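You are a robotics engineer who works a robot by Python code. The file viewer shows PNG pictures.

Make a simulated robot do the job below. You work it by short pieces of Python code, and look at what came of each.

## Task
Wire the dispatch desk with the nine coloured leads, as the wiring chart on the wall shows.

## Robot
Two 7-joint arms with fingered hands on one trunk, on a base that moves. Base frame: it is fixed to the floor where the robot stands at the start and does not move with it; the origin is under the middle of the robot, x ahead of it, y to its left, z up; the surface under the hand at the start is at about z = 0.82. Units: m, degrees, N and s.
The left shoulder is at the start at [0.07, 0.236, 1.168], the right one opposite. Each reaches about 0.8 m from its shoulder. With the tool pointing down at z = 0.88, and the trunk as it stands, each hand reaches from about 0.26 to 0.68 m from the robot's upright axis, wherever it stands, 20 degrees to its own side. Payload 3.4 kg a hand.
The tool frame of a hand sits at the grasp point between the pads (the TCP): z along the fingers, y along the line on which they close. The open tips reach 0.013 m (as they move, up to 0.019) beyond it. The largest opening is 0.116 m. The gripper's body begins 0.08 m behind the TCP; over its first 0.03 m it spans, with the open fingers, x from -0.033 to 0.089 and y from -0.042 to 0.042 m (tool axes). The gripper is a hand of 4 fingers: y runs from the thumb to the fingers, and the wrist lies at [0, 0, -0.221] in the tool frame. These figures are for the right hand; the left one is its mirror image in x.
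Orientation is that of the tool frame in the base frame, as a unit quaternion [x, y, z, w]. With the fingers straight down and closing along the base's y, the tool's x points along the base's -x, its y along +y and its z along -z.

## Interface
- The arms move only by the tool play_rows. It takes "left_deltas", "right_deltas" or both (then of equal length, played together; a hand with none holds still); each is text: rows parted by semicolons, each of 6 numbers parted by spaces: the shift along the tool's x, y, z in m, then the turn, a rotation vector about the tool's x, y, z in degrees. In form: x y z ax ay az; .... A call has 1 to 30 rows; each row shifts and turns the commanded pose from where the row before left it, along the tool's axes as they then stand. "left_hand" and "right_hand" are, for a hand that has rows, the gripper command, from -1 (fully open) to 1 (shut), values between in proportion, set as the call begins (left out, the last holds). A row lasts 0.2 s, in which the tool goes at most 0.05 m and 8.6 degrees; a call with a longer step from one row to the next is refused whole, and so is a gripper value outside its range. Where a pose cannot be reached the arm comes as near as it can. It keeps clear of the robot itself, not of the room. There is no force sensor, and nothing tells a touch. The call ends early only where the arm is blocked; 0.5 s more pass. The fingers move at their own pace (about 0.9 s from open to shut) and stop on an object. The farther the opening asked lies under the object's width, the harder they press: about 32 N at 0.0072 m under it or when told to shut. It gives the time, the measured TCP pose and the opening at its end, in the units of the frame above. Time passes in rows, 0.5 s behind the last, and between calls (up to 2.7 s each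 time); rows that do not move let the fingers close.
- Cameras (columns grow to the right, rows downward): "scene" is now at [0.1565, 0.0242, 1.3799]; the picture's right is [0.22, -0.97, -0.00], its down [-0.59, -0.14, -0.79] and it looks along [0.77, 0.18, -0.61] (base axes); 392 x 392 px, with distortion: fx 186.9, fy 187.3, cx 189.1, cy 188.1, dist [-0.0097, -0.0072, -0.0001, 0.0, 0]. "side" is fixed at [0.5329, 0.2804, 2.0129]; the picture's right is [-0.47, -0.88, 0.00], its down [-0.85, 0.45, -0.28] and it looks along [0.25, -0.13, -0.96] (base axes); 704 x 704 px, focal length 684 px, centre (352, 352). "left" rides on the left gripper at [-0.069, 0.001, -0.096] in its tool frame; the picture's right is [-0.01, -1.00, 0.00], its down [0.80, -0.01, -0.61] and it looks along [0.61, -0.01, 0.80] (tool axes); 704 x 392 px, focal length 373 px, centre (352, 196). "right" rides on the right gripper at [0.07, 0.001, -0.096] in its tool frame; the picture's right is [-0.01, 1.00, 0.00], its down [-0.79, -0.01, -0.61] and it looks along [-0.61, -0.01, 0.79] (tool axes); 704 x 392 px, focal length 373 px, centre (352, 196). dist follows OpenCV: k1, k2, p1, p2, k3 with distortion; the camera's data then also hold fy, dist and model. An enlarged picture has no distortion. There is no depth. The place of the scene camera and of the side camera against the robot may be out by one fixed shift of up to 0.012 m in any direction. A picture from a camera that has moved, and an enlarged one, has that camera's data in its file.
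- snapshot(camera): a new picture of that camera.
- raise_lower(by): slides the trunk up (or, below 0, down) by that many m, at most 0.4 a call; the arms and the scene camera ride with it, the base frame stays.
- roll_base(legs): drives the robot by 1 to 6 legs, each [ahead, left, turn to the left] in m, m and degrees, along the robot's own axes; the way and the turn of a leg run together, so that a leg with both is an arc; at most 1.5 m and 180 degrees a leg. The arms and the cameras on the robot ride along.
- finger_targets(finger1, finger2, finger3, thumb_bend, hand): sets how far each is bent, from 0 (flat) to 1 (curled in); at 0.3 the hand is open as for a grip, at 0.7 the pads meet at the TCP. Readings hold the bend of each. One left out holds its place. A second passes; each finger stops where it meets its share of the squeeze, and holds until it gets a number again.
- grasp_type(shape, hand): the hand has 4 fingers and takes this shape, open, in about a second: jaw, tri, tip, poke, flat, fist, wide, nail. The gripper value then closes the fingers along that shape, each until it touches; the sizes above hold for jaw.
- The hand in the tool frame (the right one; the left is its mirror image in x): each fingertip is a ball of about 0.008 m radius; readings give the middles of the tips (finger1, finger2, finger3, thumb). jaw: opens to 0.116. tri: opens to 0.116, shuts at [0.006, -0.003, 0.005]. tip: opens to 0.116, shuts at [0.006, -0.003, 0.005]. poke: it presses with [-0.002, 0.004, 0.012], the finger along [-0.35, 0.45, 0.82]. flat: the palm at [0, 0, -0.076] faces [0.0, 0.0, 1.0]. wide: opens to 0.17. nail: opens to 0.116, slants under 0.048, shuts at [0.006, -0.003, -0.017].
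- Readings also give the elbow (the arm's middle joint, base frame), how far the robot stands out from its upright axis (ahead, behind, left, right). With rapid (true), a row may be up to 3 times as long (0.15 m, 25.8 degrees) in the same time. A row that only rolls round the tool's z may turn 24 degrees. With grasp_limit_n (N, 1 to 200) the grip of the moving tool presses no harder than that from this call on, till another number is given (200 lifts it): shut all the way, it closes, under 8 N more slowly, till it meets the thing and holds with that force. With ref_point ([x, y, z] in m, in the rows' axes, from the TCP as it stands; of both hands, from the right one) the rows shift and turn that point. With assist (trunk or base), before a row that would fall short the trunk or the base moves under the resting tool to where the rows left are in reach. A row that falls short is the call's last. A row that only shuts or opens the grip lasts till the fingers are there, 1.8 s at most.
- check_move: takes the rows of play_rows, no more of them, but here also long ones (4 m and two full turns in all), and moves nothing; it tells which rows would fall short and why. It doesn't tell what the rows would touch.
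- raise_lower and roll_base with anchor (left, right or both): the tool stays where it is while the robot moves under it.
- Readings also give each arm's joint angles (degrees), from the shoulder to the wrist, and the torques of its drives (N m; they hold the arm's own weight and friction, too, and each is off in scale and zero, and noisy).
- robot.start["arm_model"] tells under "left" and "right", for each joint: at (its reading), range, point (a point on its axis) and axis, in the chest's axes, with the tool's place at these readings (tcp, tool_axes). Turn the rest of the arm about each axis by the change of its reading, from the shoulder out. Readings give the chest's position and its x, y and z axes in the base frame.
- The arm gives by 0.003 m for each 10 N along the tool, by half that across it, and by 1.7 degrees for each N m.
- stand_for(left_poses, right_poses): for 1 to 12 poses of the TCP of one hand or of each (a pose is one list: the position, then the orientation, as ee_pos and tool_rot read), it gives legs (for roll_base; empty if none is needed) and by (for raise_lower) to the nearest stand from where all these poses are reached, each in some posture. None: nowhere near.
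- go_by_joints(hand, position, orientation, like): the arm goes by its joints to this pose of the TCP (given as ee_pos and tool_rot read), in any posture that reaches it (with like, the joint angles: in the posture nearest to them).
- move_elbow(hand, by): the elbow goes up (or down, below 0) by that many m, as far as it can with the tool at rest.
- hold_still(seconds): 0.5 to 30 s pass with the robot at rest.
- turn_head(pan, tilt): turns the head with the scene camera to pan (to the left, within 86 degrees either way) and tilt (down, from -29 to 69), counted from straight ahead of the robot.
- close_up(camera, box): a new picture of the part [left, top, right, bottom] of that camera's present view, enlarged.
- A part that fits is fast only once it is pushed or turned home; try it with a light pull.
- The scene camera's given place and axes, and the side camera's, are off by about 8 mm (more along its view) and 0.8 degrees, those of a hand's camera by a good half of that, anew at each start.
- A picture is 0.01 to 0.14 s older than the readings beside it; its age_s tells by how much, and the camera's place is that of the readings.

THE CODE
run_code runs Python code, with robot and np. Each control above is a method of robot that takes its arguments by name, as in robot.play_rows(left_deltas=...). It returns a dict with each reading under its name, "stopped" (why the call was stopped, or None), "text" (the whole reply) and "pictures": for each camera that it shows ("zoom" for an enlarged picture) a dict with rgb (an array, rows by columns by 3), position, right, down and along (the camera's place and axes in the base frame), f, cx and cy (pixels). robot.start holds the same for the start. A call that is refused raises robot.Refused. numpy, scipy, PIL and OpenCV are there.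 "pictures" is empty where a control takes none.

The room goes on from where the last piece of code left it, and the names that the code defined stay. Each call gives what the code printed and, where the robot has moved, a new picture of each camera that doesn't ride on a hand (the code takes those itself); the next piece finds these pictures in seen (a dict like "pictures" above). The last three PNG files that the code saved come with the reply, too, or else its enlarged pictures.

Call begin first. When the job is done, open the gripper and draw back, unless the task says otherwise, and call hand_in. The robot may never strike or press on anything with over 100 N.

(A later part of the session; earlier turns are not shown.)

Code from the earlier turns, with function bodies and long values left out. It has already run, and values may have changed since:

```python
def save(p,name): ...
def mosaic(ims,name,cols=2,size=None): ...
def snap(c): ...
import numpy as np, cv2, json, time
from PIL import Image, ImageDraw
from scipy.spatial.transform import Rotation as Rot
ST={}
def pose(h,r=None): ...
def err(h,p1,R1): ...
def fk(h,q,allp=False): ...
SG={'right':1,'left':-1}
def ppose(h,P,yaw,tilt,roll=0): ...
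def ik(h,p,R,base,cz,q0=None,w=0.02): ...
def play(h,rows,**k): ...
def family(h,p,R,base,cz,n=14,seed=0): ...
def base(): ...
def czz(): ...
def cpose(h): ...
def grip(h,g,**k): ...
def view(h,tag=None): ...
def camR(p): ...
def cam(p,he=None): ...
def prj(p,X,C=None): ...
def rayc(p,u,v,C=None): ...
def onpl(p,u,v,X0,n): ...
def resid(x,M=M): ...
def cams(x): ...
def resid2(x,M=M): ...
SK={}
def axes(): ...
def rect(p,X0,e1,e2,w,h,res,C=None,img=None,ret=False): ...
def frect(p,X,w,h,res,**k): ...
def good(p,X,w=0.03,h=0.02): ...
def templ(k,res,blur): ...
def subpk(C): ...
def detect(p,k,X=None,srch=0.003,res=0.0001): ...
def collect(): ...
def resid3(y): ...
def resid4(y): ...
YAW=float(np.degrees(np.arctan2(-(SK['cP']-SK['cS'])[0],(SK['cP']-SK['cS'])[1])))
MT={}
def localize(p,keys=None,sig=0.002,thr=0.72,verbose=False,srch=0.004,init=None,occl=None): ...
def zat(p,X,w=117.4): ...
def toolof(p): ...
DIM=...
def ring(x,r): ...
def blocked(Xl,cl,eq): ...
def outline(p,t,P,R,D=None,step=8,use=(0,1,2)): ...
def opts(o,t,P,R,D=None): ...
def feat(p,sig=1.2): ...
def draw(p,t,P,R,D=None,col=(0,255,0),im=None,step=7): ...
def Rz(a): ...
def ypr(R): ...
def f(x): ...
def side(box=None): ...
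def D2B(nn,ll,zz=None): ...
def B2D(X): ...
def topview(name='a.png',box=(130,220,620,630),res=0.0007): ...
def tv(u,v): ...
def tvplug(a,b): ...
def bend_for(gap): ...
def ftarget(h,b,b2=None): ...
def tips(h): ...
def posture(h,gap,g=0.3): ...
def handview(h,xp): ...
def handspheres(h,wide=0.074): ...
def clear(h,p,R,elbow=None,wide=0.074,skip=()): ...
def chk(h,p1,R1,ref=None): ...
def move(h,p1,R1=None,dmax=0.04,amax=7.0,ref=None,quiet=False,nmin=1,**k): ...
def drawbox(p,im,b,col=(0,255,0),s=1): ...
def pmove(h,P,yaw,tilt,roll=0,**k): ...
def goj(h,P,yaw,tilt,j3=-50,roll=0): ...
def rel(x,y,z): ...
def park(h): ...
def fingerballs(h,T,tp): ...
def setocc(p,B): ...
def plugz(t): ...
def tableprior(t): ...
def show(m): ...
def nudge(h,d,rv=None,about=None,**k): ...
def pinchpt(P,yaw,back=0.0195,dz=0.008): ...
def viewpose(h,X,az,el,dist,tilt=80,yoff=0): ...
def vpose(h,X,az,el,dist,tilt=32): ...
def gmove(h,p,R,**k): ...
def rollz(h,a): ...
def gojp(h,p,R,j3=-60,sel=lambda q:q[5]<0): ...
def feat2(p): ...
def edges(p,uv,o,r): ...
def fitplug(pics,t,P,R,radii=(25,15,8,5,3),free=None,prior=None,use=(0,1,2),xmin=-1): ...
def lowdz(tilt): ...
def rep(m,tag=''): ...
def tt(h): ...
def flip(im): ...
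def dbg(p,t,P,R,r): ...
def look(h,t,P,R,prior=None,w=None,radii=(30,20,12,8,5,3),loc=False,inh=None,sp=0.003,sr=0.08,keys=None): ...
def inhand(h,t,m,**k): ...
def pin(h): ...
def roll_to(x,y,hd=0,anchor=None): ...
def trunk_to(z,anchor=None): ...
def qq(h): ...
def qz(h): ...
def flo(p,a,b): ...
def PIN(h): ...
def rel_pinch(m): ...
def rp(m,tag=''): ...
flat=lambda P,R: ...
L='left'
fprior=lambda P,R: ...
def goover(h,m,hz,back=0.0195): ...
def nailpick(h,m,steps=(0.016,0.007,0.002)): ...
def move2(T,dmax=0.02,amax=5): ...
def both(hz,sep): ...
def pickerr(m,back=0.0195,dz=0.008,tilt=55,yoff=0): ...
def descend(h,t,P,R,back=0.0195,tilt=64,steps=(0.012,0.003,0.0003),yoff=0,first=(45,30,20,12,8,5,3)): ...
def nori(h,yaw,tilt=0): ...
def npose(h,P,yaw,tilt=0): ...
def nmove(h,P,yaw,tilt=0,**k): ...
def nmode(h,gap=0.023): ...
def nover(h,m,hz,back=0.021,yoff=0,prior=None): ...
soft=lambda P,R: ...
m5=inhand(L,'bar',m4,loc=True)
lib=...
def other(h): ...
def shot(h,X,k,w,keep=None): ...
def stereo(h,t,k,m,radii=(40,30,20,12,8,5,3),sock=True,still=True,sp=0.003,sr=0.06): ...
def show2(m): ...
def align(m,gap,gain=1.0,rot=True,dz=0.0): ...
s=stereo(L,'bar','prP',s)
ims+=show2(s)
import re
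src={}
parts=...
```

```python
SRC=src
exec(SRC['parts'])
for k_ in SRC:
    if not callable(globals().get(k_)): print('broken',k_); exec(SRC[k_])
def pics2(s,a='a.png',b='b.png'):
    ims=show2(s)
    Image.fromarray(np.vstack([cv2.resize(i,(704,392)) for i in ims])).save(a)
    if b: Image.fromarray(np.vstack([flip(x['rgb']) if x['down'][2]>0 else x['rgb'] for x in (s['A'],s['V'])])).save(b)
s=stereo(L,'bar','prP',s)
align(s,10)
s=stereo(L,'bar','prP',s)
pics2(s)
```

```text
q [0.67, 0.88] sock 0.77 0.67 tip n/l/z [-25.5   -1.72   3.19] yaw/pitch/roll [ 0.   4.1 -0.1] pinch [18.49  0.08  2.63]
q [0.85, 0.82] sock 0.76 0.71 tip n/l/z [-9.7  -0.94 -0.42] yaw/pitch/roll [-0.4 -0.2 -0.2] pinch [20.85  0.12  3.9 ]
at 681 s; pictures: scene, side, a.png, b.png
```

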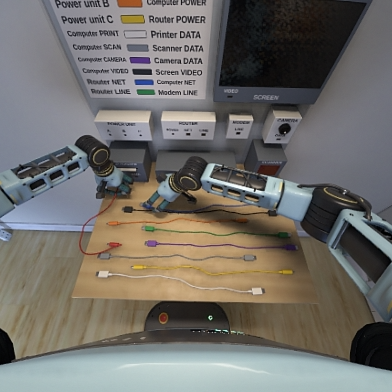

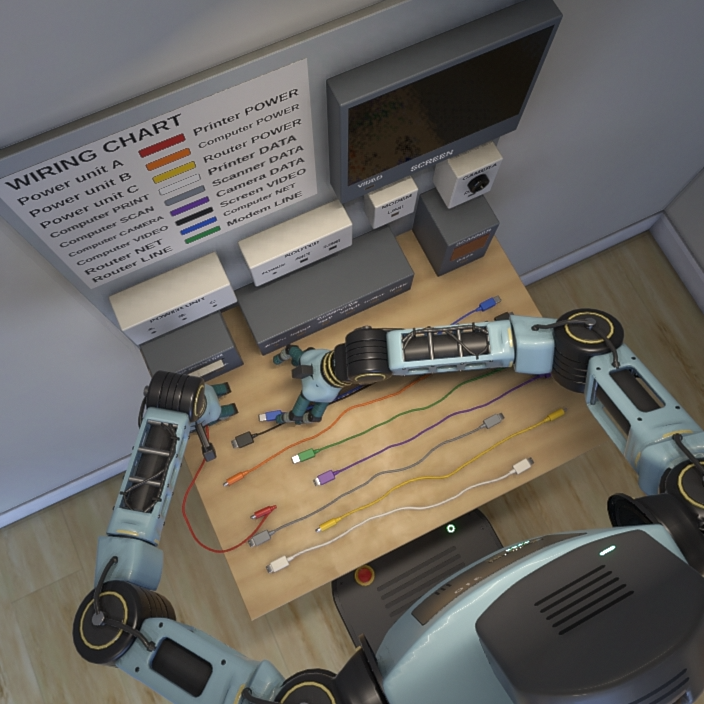

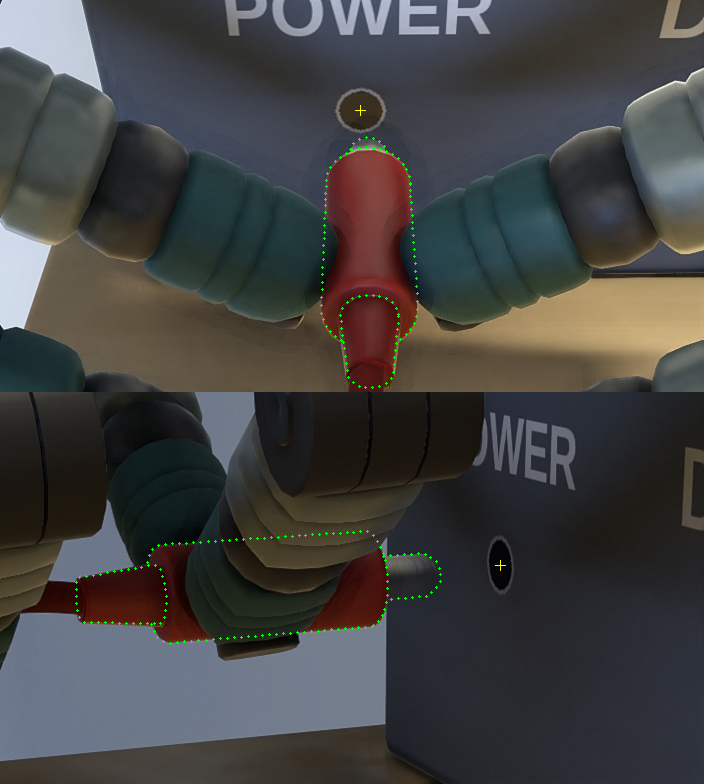

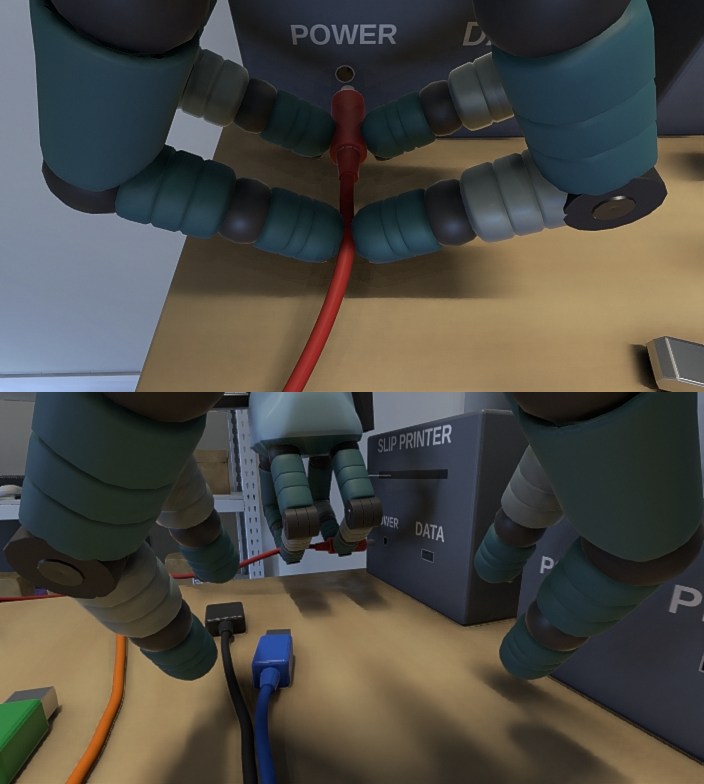

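```python
align(s,4,rot=False)
s=stereo(L,'bar','prP',s,radii=(20,12,8,5,3))
align(s,1.5,rot=False)
s=stereo(L,'bar','prP',s,radii=(20,12,8,5,3))
pics2(s)
print(ST['text'])
```

```text
q [0.86, 0.39] sock False 0.71 tip n/l/z [-2.81 -0.14  0.47] yaw/pitch/roll [-0.5 -0.2 -0.1] pinch [20.23  0.17  3.62]
q [0.92, 0.55] sock False 0.69 tip n/l/z [-3.91 -1.32 -0.61] yaw/pitch/roll [-0.3  0.4 -0.3] pinch [20.51  0.13  3.39]
clock: 682.5
left_ee_pos: [0.8472, 0.3924, 0.8382]
left_tool_rot: [0.998, -0.041, 0.037, 0.0]
left_gripper_width: 0.0032
left_shape: nail
left_bend: [0.74, 0.73, 0.73, 0.53]
left_fingertips: [[-0.0191, 0.0089, -0.0188], [0.0204, 0.0121, -0.0179], [0.0195, -0.0123, -0.0182], [-0.019, -0.0079, -0.018]]
left_joint angles: [58.1, 43.0, -75.3, 79.3, 66.2, -74.7, -57.6]
left_joint torques: [12.26, 2.46, 6.15, 1.7, -0.1, 0.03, 0.01]
left_elbow: [0.5763, 0.5487, 1.1331]
right_ee_pos: [0.8042, 0.2416, 0.8661]
right_tool_rot: [-0.519, 0.797, 0.169, 0.259]
right_gripper_width: 0.0864
right_shape: jaw
right_bend: [0.4, 0.4, 0.4, 0.4]
right_fingertips: [[0.0183, 0.0505, 0.0052], [-0.0184, 0.0515, 0.004], [-0.0191, -0.0512, 0.004], [0.0192, -0.0509, 0.0047]]
right_joint angles: [56.7, 16.2, -82.7, 82.8, 59.0, -47.7, -90.9]
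right_joint torques: [11.76, 1.1, 5.85, 4.19, -0.2, 0.61, 0.1]
right_elbow: [0.6037, -0.1397, 1.0936]
left joints allow a turn about the tool's z of: [110.0, -280.0]
trunk travel left (down, up): [-0.746, 0.194]
robot x, y, heading: [0.3079, 0.1485, -0.8]
stands out: [0.573, 0.263, 0.474, 0.349]
chest position: [0.3137, 0.1497, 1.2412]
chest axes: [[0.9999, -0.0158, -0.0031], [0.0158, 0.9999, -0.0008], [0.0031, 0.0008, 1.0]]
head pan, tilt: [0.0, 54.9]
at 683 s; pictures: scene, side, a.png, b.png
```

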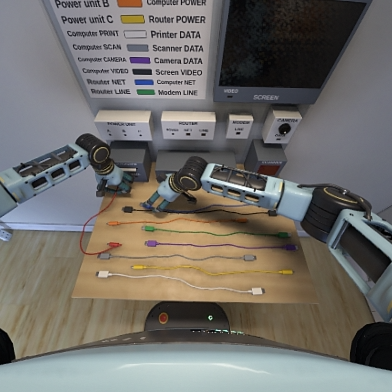

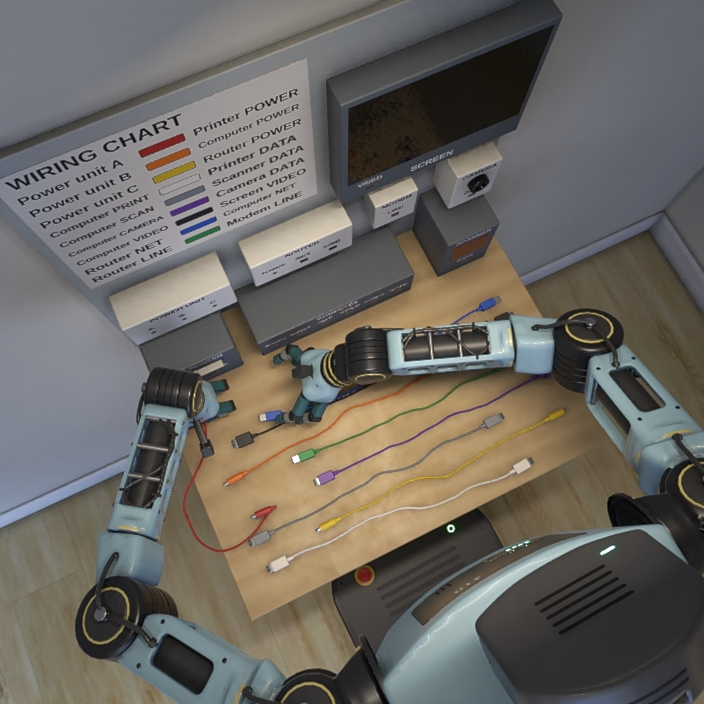

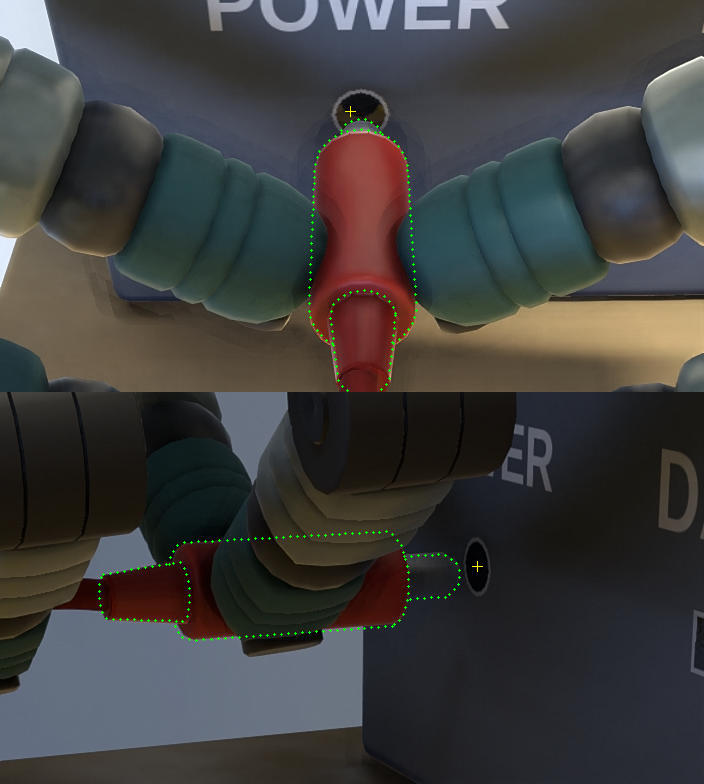

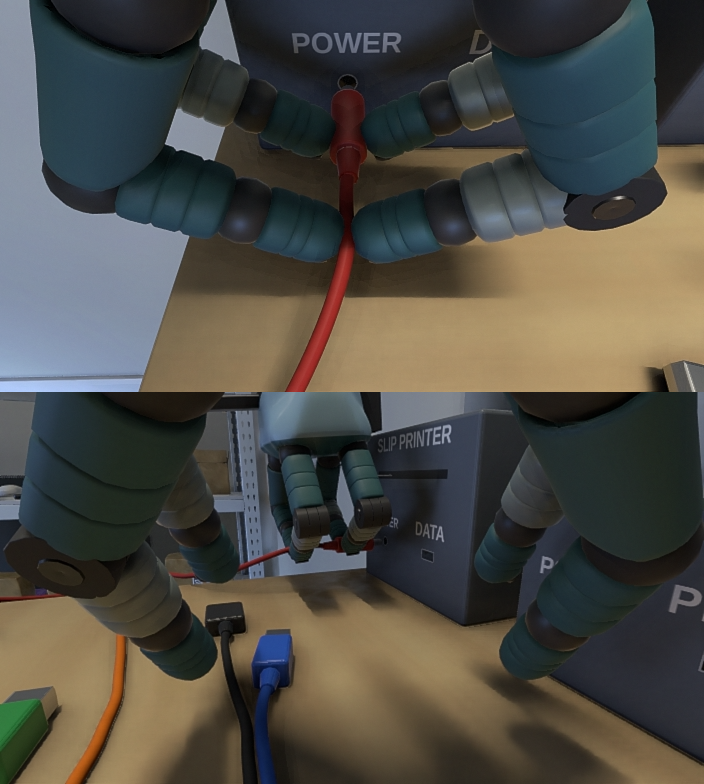

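```python
lib27='''
def occimg(Z,t,P,R,B=None,grow=0.0008):
    H,W=Z['rgb'].shape[:2];M=np.zeros((H,W),np.uint8);c,Rc,f=cam(Z)
    for q in parts(t):
        cv2.fillConvexPoly(M,cv2.convexHull(np.round(prj(Z,P+q@R.T)).astype(np.int32)),255)
    g=int(round(grow*f/np.linalg.norm(P-c)));M=cv2.dilate(M,cv2.getStructuringElement(cv2.MORPH_ELLIPSE,(2*g+1,2*g+1)))
    for b in ([] if B is None else B):
        d=(b[:3]-c)@Rc[:,2]
        if d>0.02:
            u,v=prj(Z,b[:3]);cv2.circle(M,(int(u),int(v)),int(b[3]*f/d),255,-1)
    return M
def detectm(p,k,occ,srch=0.003,res=0.0001):
    X=SK[k];c,R,f=cam(p);px=np.linalg.norm(X-c)/f
    T=templ(k,res,max(0.00012,0.6*px));m=int(srch/res);w,h=(T.shape[1]+2*m)*res,(T.shape[0]+2*m)*res
    g=frect(p,X,w,h,res).astype(np.float32)@np.array([0.2,0.4,0.4],np.float32)
    M=(frect(p,X,w,h,res,img=255-occ)>128).astype(np.float32)
    if M.sum()<50: return None
    g=(g-g[M>0].mean())/50;T=T-T.mean();one=np.ones_like(T);cc=lambda a,b:cv2.matchTemplate(a.astype(np.float32),b.astype(np.float32),cv2.TM_CCORR).astype(float)
    N=np.maximum(cc(M,one),1);Sx=cc(M*g,one);Sxx=cc(M*g*g,one);St=cc(M,T);Stt=cc(M,T*T);Sxt=cc(M*g,T)
    vt=Stt-St**2/N;C=(Sxt-Sx*St/N)/np.sqrt(np.maximum(Sxx-Sx**2/N,1e-6)*np.maximum(vt,1e-6));fr=vt/(T*T).sum()
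    C=C*np.clip(fr/0.3,0,1)
    r=subpk(C)
    if r is None: return None
    n,l,z=axes();Y=X-l*r[0]*res-z*r[1]*res
    return prj(p,Y),r[2],Y
def locz(Z,k,occ,srch=0.006,thr=0.5):
    for sr in (srch,0.001):
        r=detectm(Z,k,occ,srch=sr)
        if not(r and r[1]>thr): return False
        o,d=rayc(Z,*r[0]);Z['dc']=Z.get('dc',np.zeros(3))+(SK[k]-o)-d*((SK[k]-o)@d)
    return round(float(r[1]),2)
def hsnap(h):
    p=snap(h);p['hand']=h;p['pose']=pose(h);p['tips']=ST[h+'_fingertips'];return p
def stereo(h,t,k,m,radii=(30,20,12,8,5,3),sock=True,still=True,sp=0.003,sr=0.06,vsock=True):
    v=other(h)
    if still: play(h,[[0]*6])
    A=hsnap(h);V=hsnap(v)
    if m.get('adc') is not None: A['dc']=m['adc']
    if m.get('vdc') is not None: V['dc']=m['vdc']
    p,R=toolof(A);P=p+R@m['Pt'];Rp=R@m['Rt'];X=(P-0.03*Rp[:,0]+SK[k]+0.004*axes()[0])/2
    span=max(0.055,np.linalg.norm(P-0.03*Rp[:,0]-SK[k])+0.018)
    Z=zat(A,X,w=min(700,max(117.4,span*373/np.linalg.norm(X-cam(A)[0])*704/392*0.85)))
    Zv=zat(V,X,w=min(700,max(117.4,span*373/np.linalg.norm(X-cam(V)[0])*1.2)))
    T=toolof(Z);B=fingerballs(h,T,A['tips'])
    Z['ok']=sock and locz(Z,k,occimg(Z,t,P,Rp,B))
    T=toolof(Z);P0=T[0]+T[1]@m['Pt'];R0=T[1]@m['Rt'];B=fingerballs(h,T,A['tips']);setocc(Z,B)
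    Zv['ok']=vsock and locz(Zv,k,occimg(Zv,t,P0,R0,B,0.0012))
    if not Zv['ok'] and m.get('vcam') is not None: Zv.update(m['vcam'])
    setocc(Zv,B)
    # the hand camera may slide along its ray to the socket (or freely, where it does not see it): the plug then slides with it
    def prior(P,Rr):
        rv=Rot.from_matrix(R0.T@Rr).as_rotvec()
        return np.r_[(P-P0)/sp,rv[0]/(0.003 if t=='bar' else sr),rv[1:]/sr]
    P,R,D,q=fitplug([Z,Zv],t,P0,R0,radii=radii,prior=prior)
    o=dict(P=P,R=R,q=q,T=T,Z=Z,Zv=Zv,A=A,V=V,t=t,h=h,k=k,Pt=T[1].T@(P-T[0]),Rt=T[1].T@R,adc=Z.get('dc'),vdc=Zv.get('dc'),vcam={key:Zv[key] for key in('position','right','down','along','dc') if key in Zv})
    n,l,z=axes();tip=P+R[:,0]*DIM[t][4]/1000;d=tip-SK[k];o['tip']=np.array([d@n,d@l,d[2]])*1000
    o['ang']=Rot.from_matrix(Rz(YAW).T@R).as_euler('ZYX',degrees=True)
    print('q',q,'sock',Z['ok'],Zv['ok'],'tip n/l/z',o['tip'].round(2),'yaw/pitch/roll',o['ang'].round(1),'pinch',rel_pinch(o))
    return o
def pics2(s,a='a.png',b='b.png'):
    Image.fromarray(np.vstack([cv2.resize(i,(704,392)) for i in show2(s)])).save(a)
    if b: Image.fromarray(np.vstack([flip(x['rgb']) if x['down'][2]>0 else x['rgb'] for x in (s['A'],s['V'])])).save(b)
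'''
open('lib27.py','w').write(lib27);exec(lib27)
s=stereo(L,'bar','prP',s,still=False)
pics2(s,b=None)
```

```text
q [0.84, 0.77] sock 0.72 0.73 tip n/l/z [-3.27  0.02 -0.55] yaw/pitch/roll [-0.3 -0.  -0.3] pinch [20.91  0.13  3.88]
at 683 s; pictures: a.png
```

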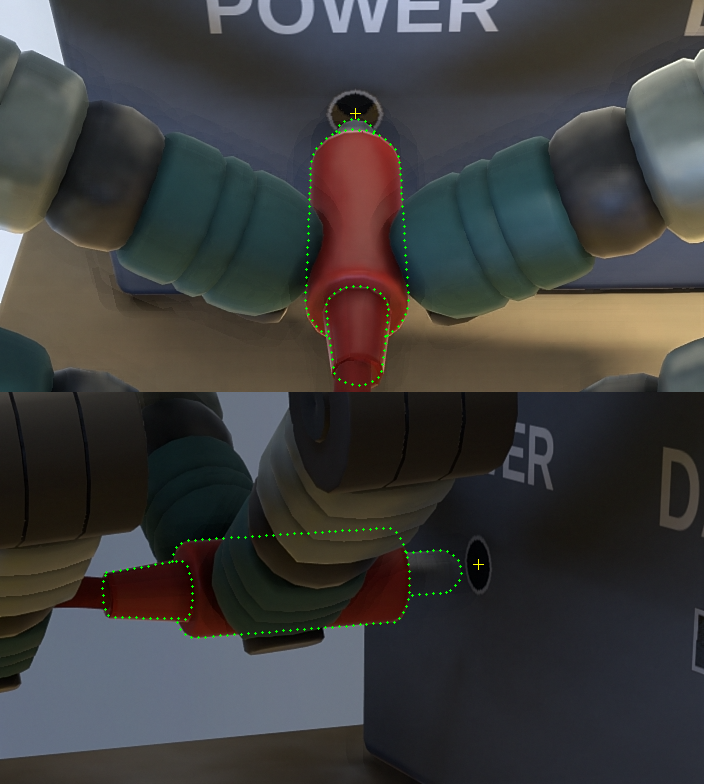

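```python
def feed(m,dn,dl=0,dz=0):
    n,l,z=axes();nudge(m['h'],(dn*n+dl*l+dz*z)/1000,dmax=0.002)
    e=err(m['h'],*cpose(m['h']));print('  lag n/l/z',(np.array([e[0]@n,e[0]@l,e[0][2]])*1000).round(1),e[1].round(1))
feed(s,2.5,0,0.4)
s=stereo(L,'bar','prP',s,radii=(20,12,8,5,3))
if abs(s['tip'][1])<0.9 and abs(s['tip'][2])<0.9:
    feed(s,4,-0.5*s['tip'][1],-0.5*s['tip'][2])
    s=stereo(L,'bar','prP',s,radii=(20,12,8,5,3),vsock=False)
pics2(s)
```

```text
lag n/l/z [ 0.8  3.1 -1.7] [-0.   0.1  0.1]
q [0.85, 0.77] sock 0.58 False tip n/l/z [-0.91  0.13  0.34] yaw/pitch/roll [-0.6 -0.  -0.2] pinch [19.88  0.19  3.25]
  lag n/l/z [ 1.5  2.2 -0.7] [-0.   0.1 -0. ]
q [0.8, 0.6] sock False False tip n/l/z [ 2.03  0.33 -0.51] yaw/pitch/roll [-0.9  1.  -0.2] pinch [20.65 -0.1   3.64]
at 685 s; pictures: scene, side, a.png, b.png
```

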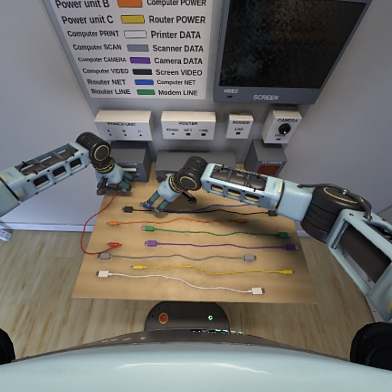

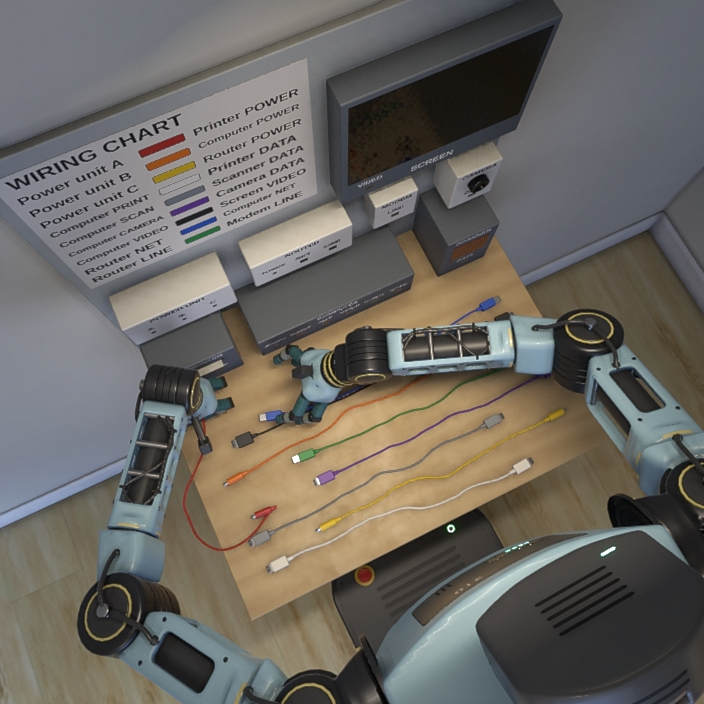

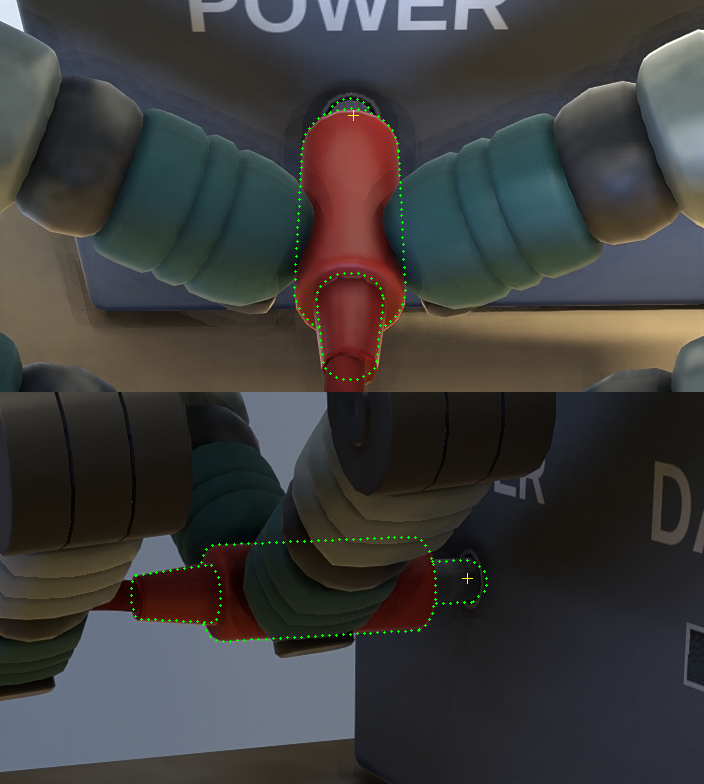

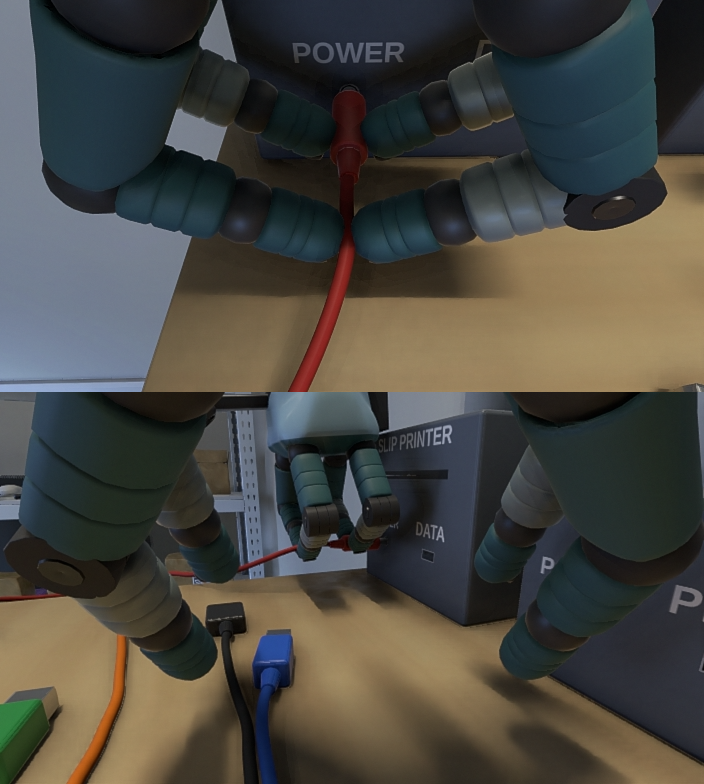

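```python
for st in (3,3):
    feed(s,st,0,0)
    s=stereo(L,'bar','prP',s,radii=(20,12,8,5,3),vsock=False,sock=False)
    print(ST['left_joint torques'])
pics2(s)
```

```text
lag n/l/z [ 2.4  2.6 -1.5] [-0.   0.2  0.1]
q [0.83, 0.58] sock False False tip n/l/z [ 3.52  1.4  -0.65] yaw/pitch/roll [-1.   0.7 -0.2] pinch [19.99 -0.09  3.61]
[15.0, 2.3, 7.48, 1.61, -0.74, 0.95, 0.1]
  lag n/l/z [3.2 1.8 0.2] [-0.   0.4 -0. ]
q [0.63, 0.68] sock False False tip n/l/z [ 5.65  1.27 -0.65] yaw/pitch/roll [-1.8 -0.7 -0.1] pinch [19.25 -0.66  3.9 ]
[16.17, 1.14, 7.95, 1.38, -0.95, 1.38, 0.07]
at 687 s; pictures: scene, side, a.png, b.png
```

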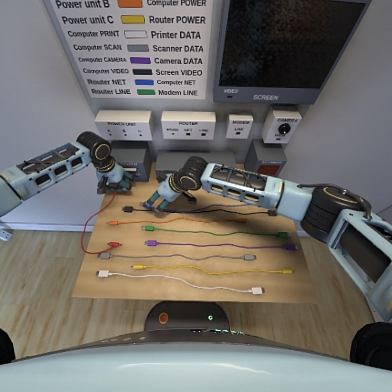

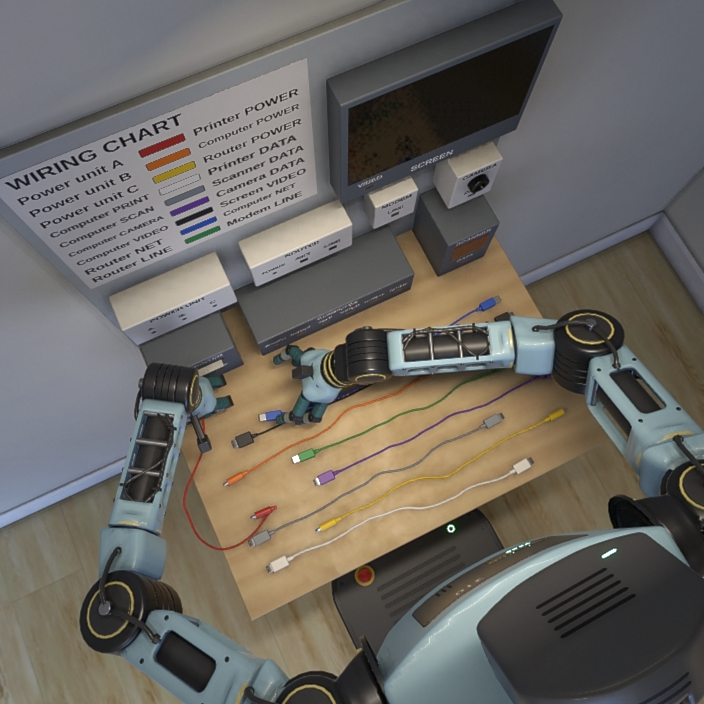

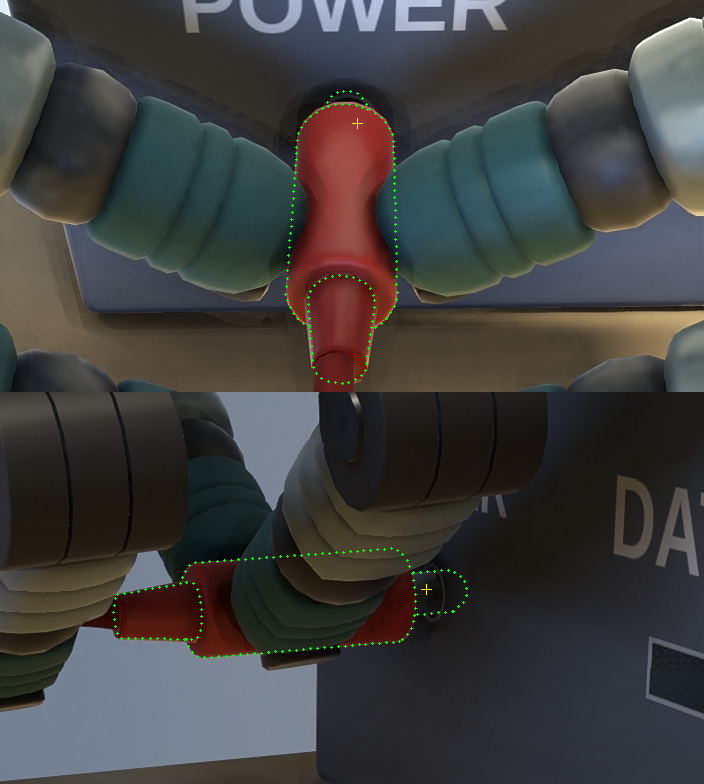

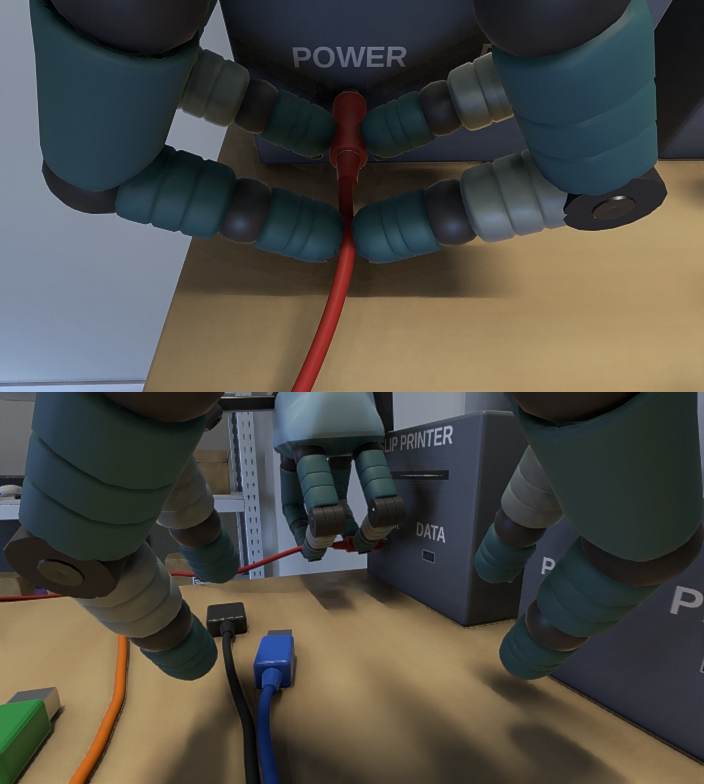

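```python
lib28='''
def tq(h): return np.array(ST[h+'_joint torques'],float)
def jac(h,X):
    q=np.array(ST[h+'_joint angles'],float);C=np.array(ST['chest axes']).T;c=np.array(ST['chest position'])
    p0,R0=fk(h,q);loc=R0.T@(C.T@(X-c)-p0);J=[]
    for i in range(7):
        d=np.zeros(7);d[i]=0.01;p,R=fk(h,q+d);J.append(C@((p+R@loc)-(p0+R0@loc))/np.radians(0.01))
    return np.array(J)
def force(h,t0):
    """force the hand puts on the world (n,l,z), from the drives' torques"""
    J=jac(h,pin(h));w=np.array([0.5,0.5,1,1,5,5,5]);F=np.linalg.lstsq(J*w[:,None],(tq(h)-t0)*w,rcond=None)[0];n,l,z=axes()
    return np.round([F@n,F@l,F[2]],1)
def feed(m,dn,dl=0,dz=0):
    n,l,z=axes();h=m['h'];p0=pin(h);nudge(h,(dn*n+dl*l+dz*z)/1000,dmax=0.002);d=pin(h)-p0
    print('  fed',dn,'moved',(np.array([d@n,d@l,d[2]])*1000).round(1),'F',force(h,T0[h]) if h in T0 else None)
T0={}
'''
open('lib28.py','w').write(lib28);exec(lib28)
T0[L]=np.array([12.26, 2.46, 6.15, 1.7, -0.1, 0.03, 0.01])
print(force(L,T0[L]))
grip(L,1,grasp_limit_n=12);print((tips(L)*1000).round(1).tolist(),force(L,T0[L]))
s=stereo(L,'bar','prP',s,radii=(20,12,8,5,3),vsock=False,sock=False)
for st in (2,2):
    feed(s,st,0,0)
    s=stereo(L,'bar','prP',s,radii=(20,12,8,5,3),vsock=False,sock=False)
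pics2(s)
```

```text
[ 7.8 -0.1  0.5]
[[-19.1, 8.9, -18.8], [18.9, 10.0, -18.1], [19.2, -11.4, -18.5], [-19.0, -7.9, -18.0]] [7.1 0.  1.5]
q [0.73, 0.62] sock False False tip n/l/z [ 5.67  1.31 -0.67] yaw/pitch/roll [-1.7 -2.9 -0.1] pinch [18.82 -0.6   5.66]
  fed 2 moved [1.5 0.6 1.1] F [ 8.  -0.2 -0.8]
q [0.63, 0.28] sock False False tip n/l/z [ 5.83  1.01 -2.54] yaw/pitch/roll [-1.3 -0.3 -0.2] pinch [17.7  -0.91  6.31]
  fed 2 moved [ 3.6 -1.6  1.1] F [ 7.7 -0.4 -4.2]
q [0.48, 0.4] sock False False tip n/l/z [7.69 0.12 0.05] yaw/pitch/roll [-3.2 -9.9  0. ] pinch [15.83 -0.73  8.97]
at 690 s; pictures: scene, side, a.png, b.png
```

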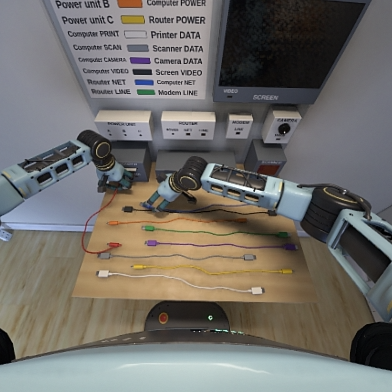

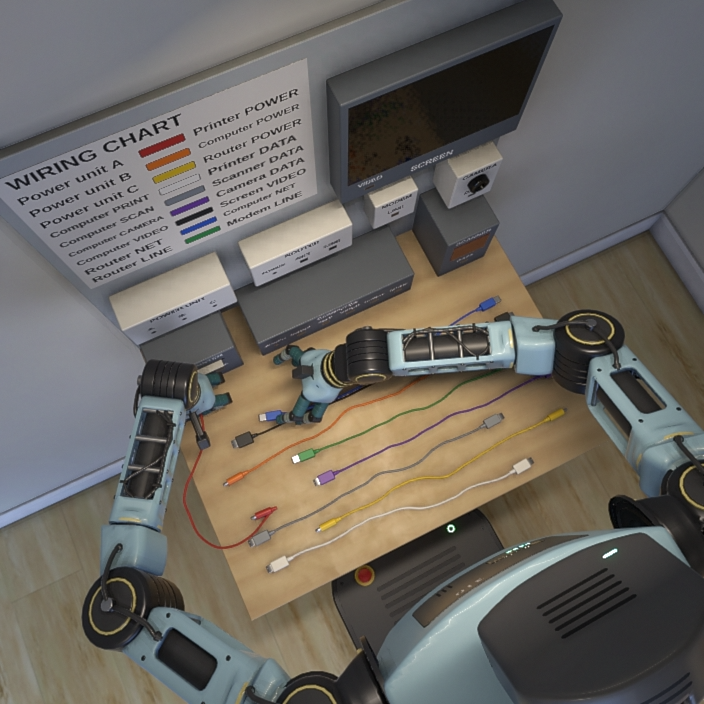

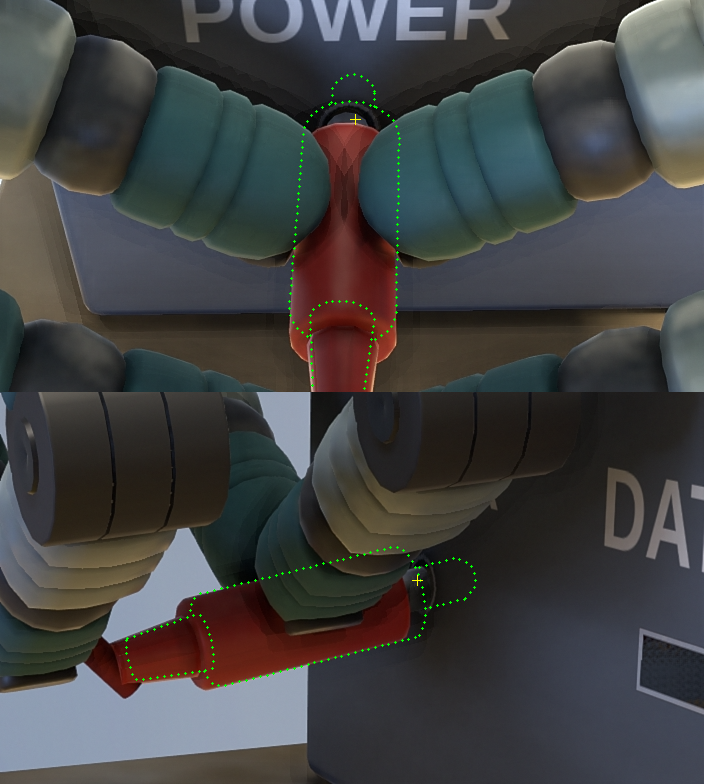

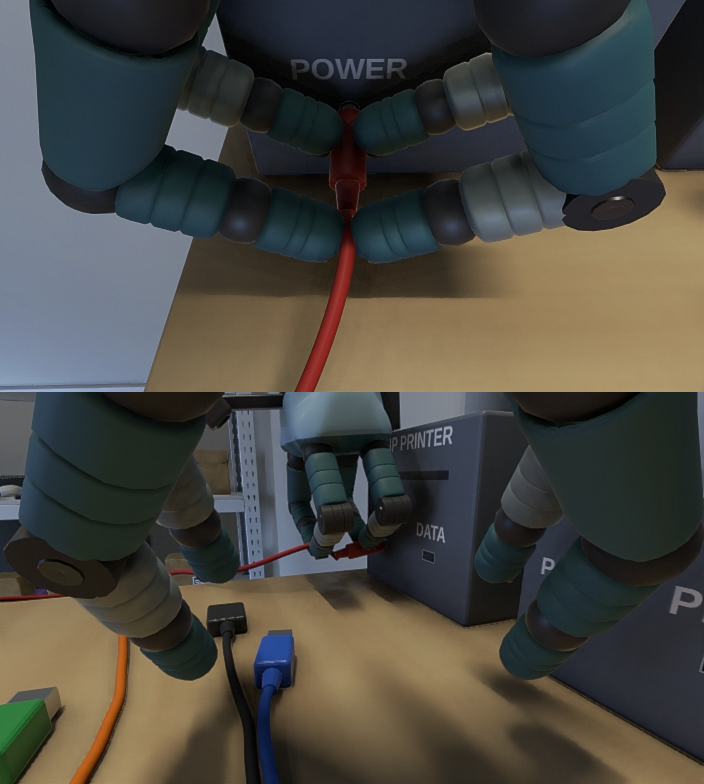

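```python
feed(s,-1.5,0,0.5)
grip(L,1-2*0.022/0.116,grasp_limit_n=200);play(L,[[0]*6]*2)
print((tips(L)*1000).round(1).tolist(),force(L,T0[L]))
s=stereo(L,'bar','prP',s,radii=(40,30,20,12,8,5,3),vsock=False,sock=False,sr=0.2)
pics2(s)
```

```text
fed -1.5 moved [-0.1  0.2  0.2] F [ 5.3  0.6 -3.4]
[[-19.7, 19.3, -17.1], [19.0, 18.3, -18.1], [19.0, -18.6, -16.6], [-19.0, -19.1, -17.0]] [-0.2  0.1  0.7]
q [0.86, 0.16] sock False False tip n/l/z [ 5.54  0.3  -1.98] yaw/pitch/roll [-1.7 -9.5 -0.4] pinch [13.77 -0.21  7.06]
at 693 s; pictures: scene, side, a.png, b.png
```

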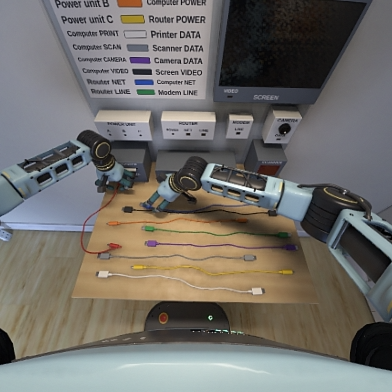

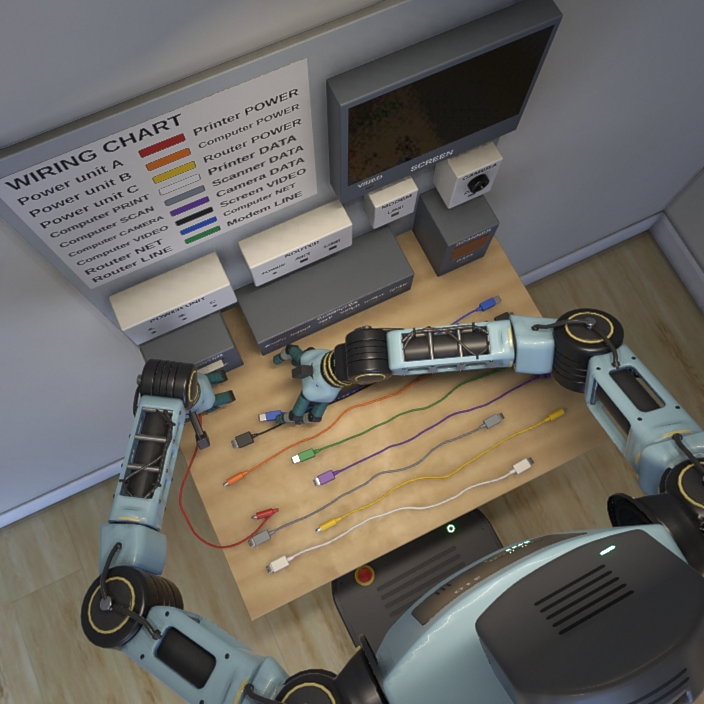

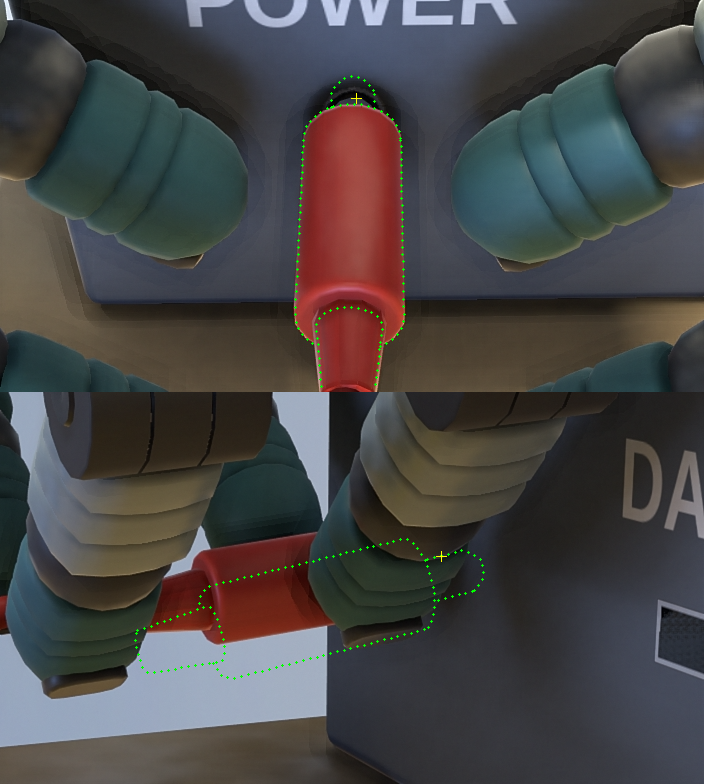

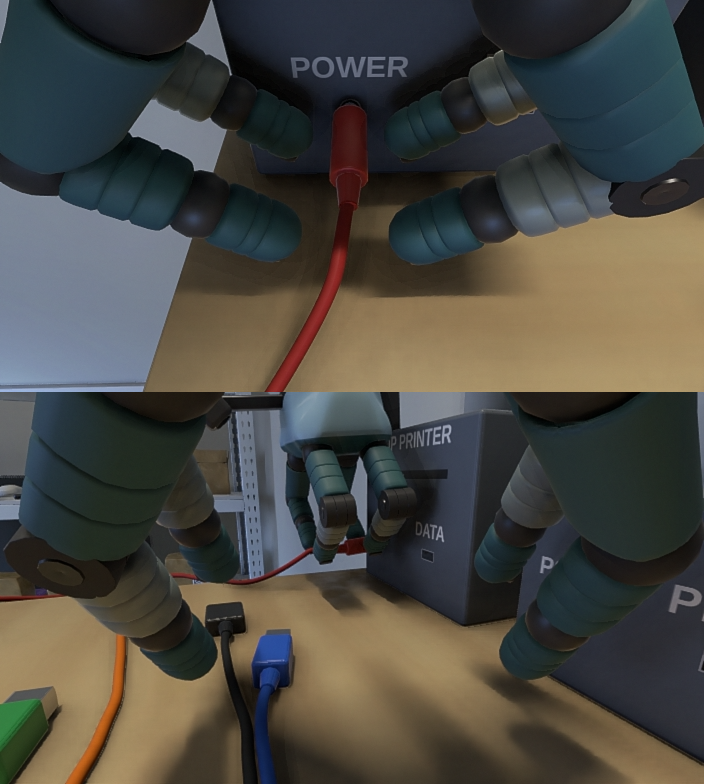

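```python
lib29='''
def insock(m,gap=3.5,pitch=-2):
    """start the fit from a plug standing in its socket"""
    h=m['h'];n,l,z=axes();A=hsnap(h)
    if m.get('adc') is not None: A['dc']=m['adc']
    p,R=toolof(A);Rp=Rz(YAW)@Rot.from_euler('y',pitch,degrees=True).as_matrix();P=SK[m['k']]-Rp[:,0]*gap/1000
    o=dict(m);o['Pt']=R.T@(P-p);o['Rt']=R.T@Rp;return o
def pinchnow(m):
    h=m['h'];tp=np.array(m['A']['tips']);c=(tp[1]+tp[2])/2;c[0]=-0.019*SG[h];return m['T'][0]+m['T'][1]@c
def regrip_move(m,back=21,above=0):
    h=m['h'];G=m['P']-m['R'][:,0]*back/1000+[0,0,above/1000];d=G-pinchnow(m);print('  regrip move',(d*1000).round(1));nudge(h,d,dmax=0.004)
'''
open('lib29.py','w').write(lib29);exec(lib29)
feed(s,-6,0,-4)
s=stereo(L,'bar','prP',insock(s),radii=(30,20,12,8,5,3),vsock=False,sock=False,sr=0.1)
pics2(s)
```

```text
fed -6 moved [-5.6  0.3 -4.5] F [-0.3  0.3  0.6]
q [0.89, 0.6] sock False False tip n/l/z [4.45 0.3  0.02] yaw/pitch/roll [-1.6 -5.4  0.1] pinch [19.23  0.22  2.1 ]
at 695 s; pictures: scene, side, a.png, b.png
```

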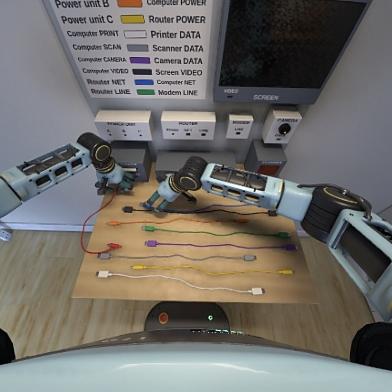

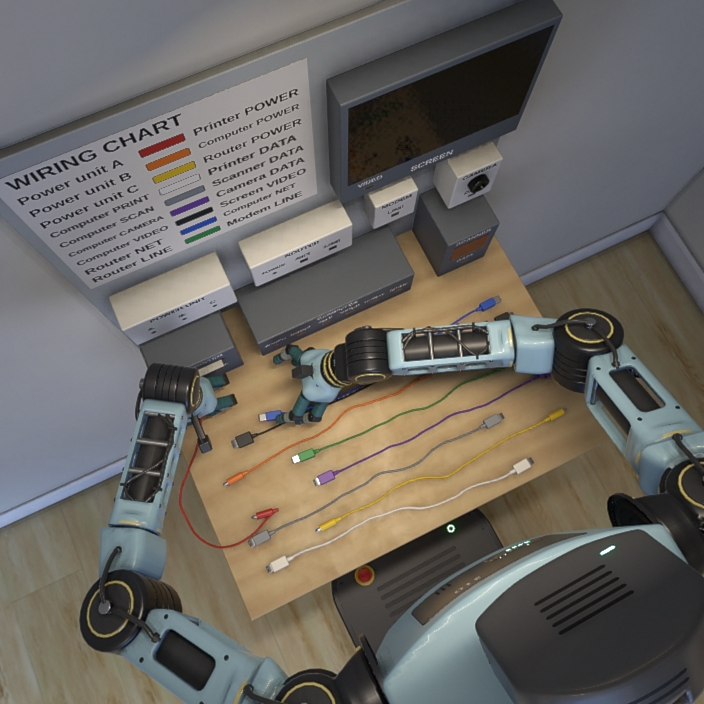

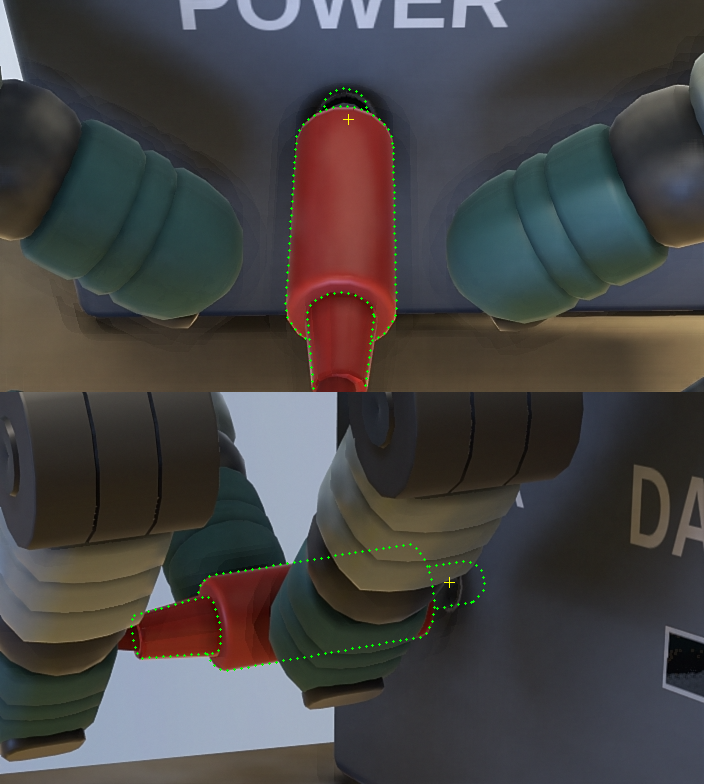

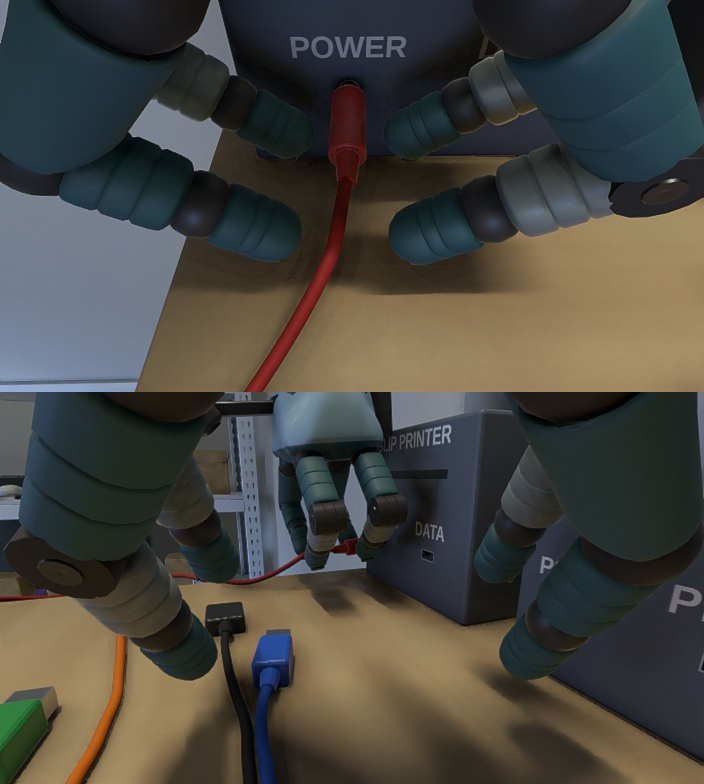

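```python
regrip_move(s,20.5,-1.5)
T0[L]=tq(L)
grip(L,1,grasp_limit_n=25);print((tips(L)*1000).round(1).tolist(),force(L,T0[L]))
s=stereo(L,'bar','prP',insock(s,4.5,-5),radii=(30,20,12,8,5,3),vsock=False,sock=False,sr=0.1)
pics2(s)
```

```text
regrip move [-1.   0.3 -3.7]
[[-19.2, 8.4, -17.7], [18.9, 9.5, -18.4], [19.0, -9.7, -17.9], [-18.4, -6.3, -18.3]] [ 0.4 -0.3  1.1]
q [0.76, 0.6] sock False False tip n/l/z [4.59 0.48 0.05] yaw/pitch/roll [-2.  -3.1  0.1] pinch [20.63  0.71 -1.5 ]
at 697 s; pictures: scene, side, a.png, b.png
```

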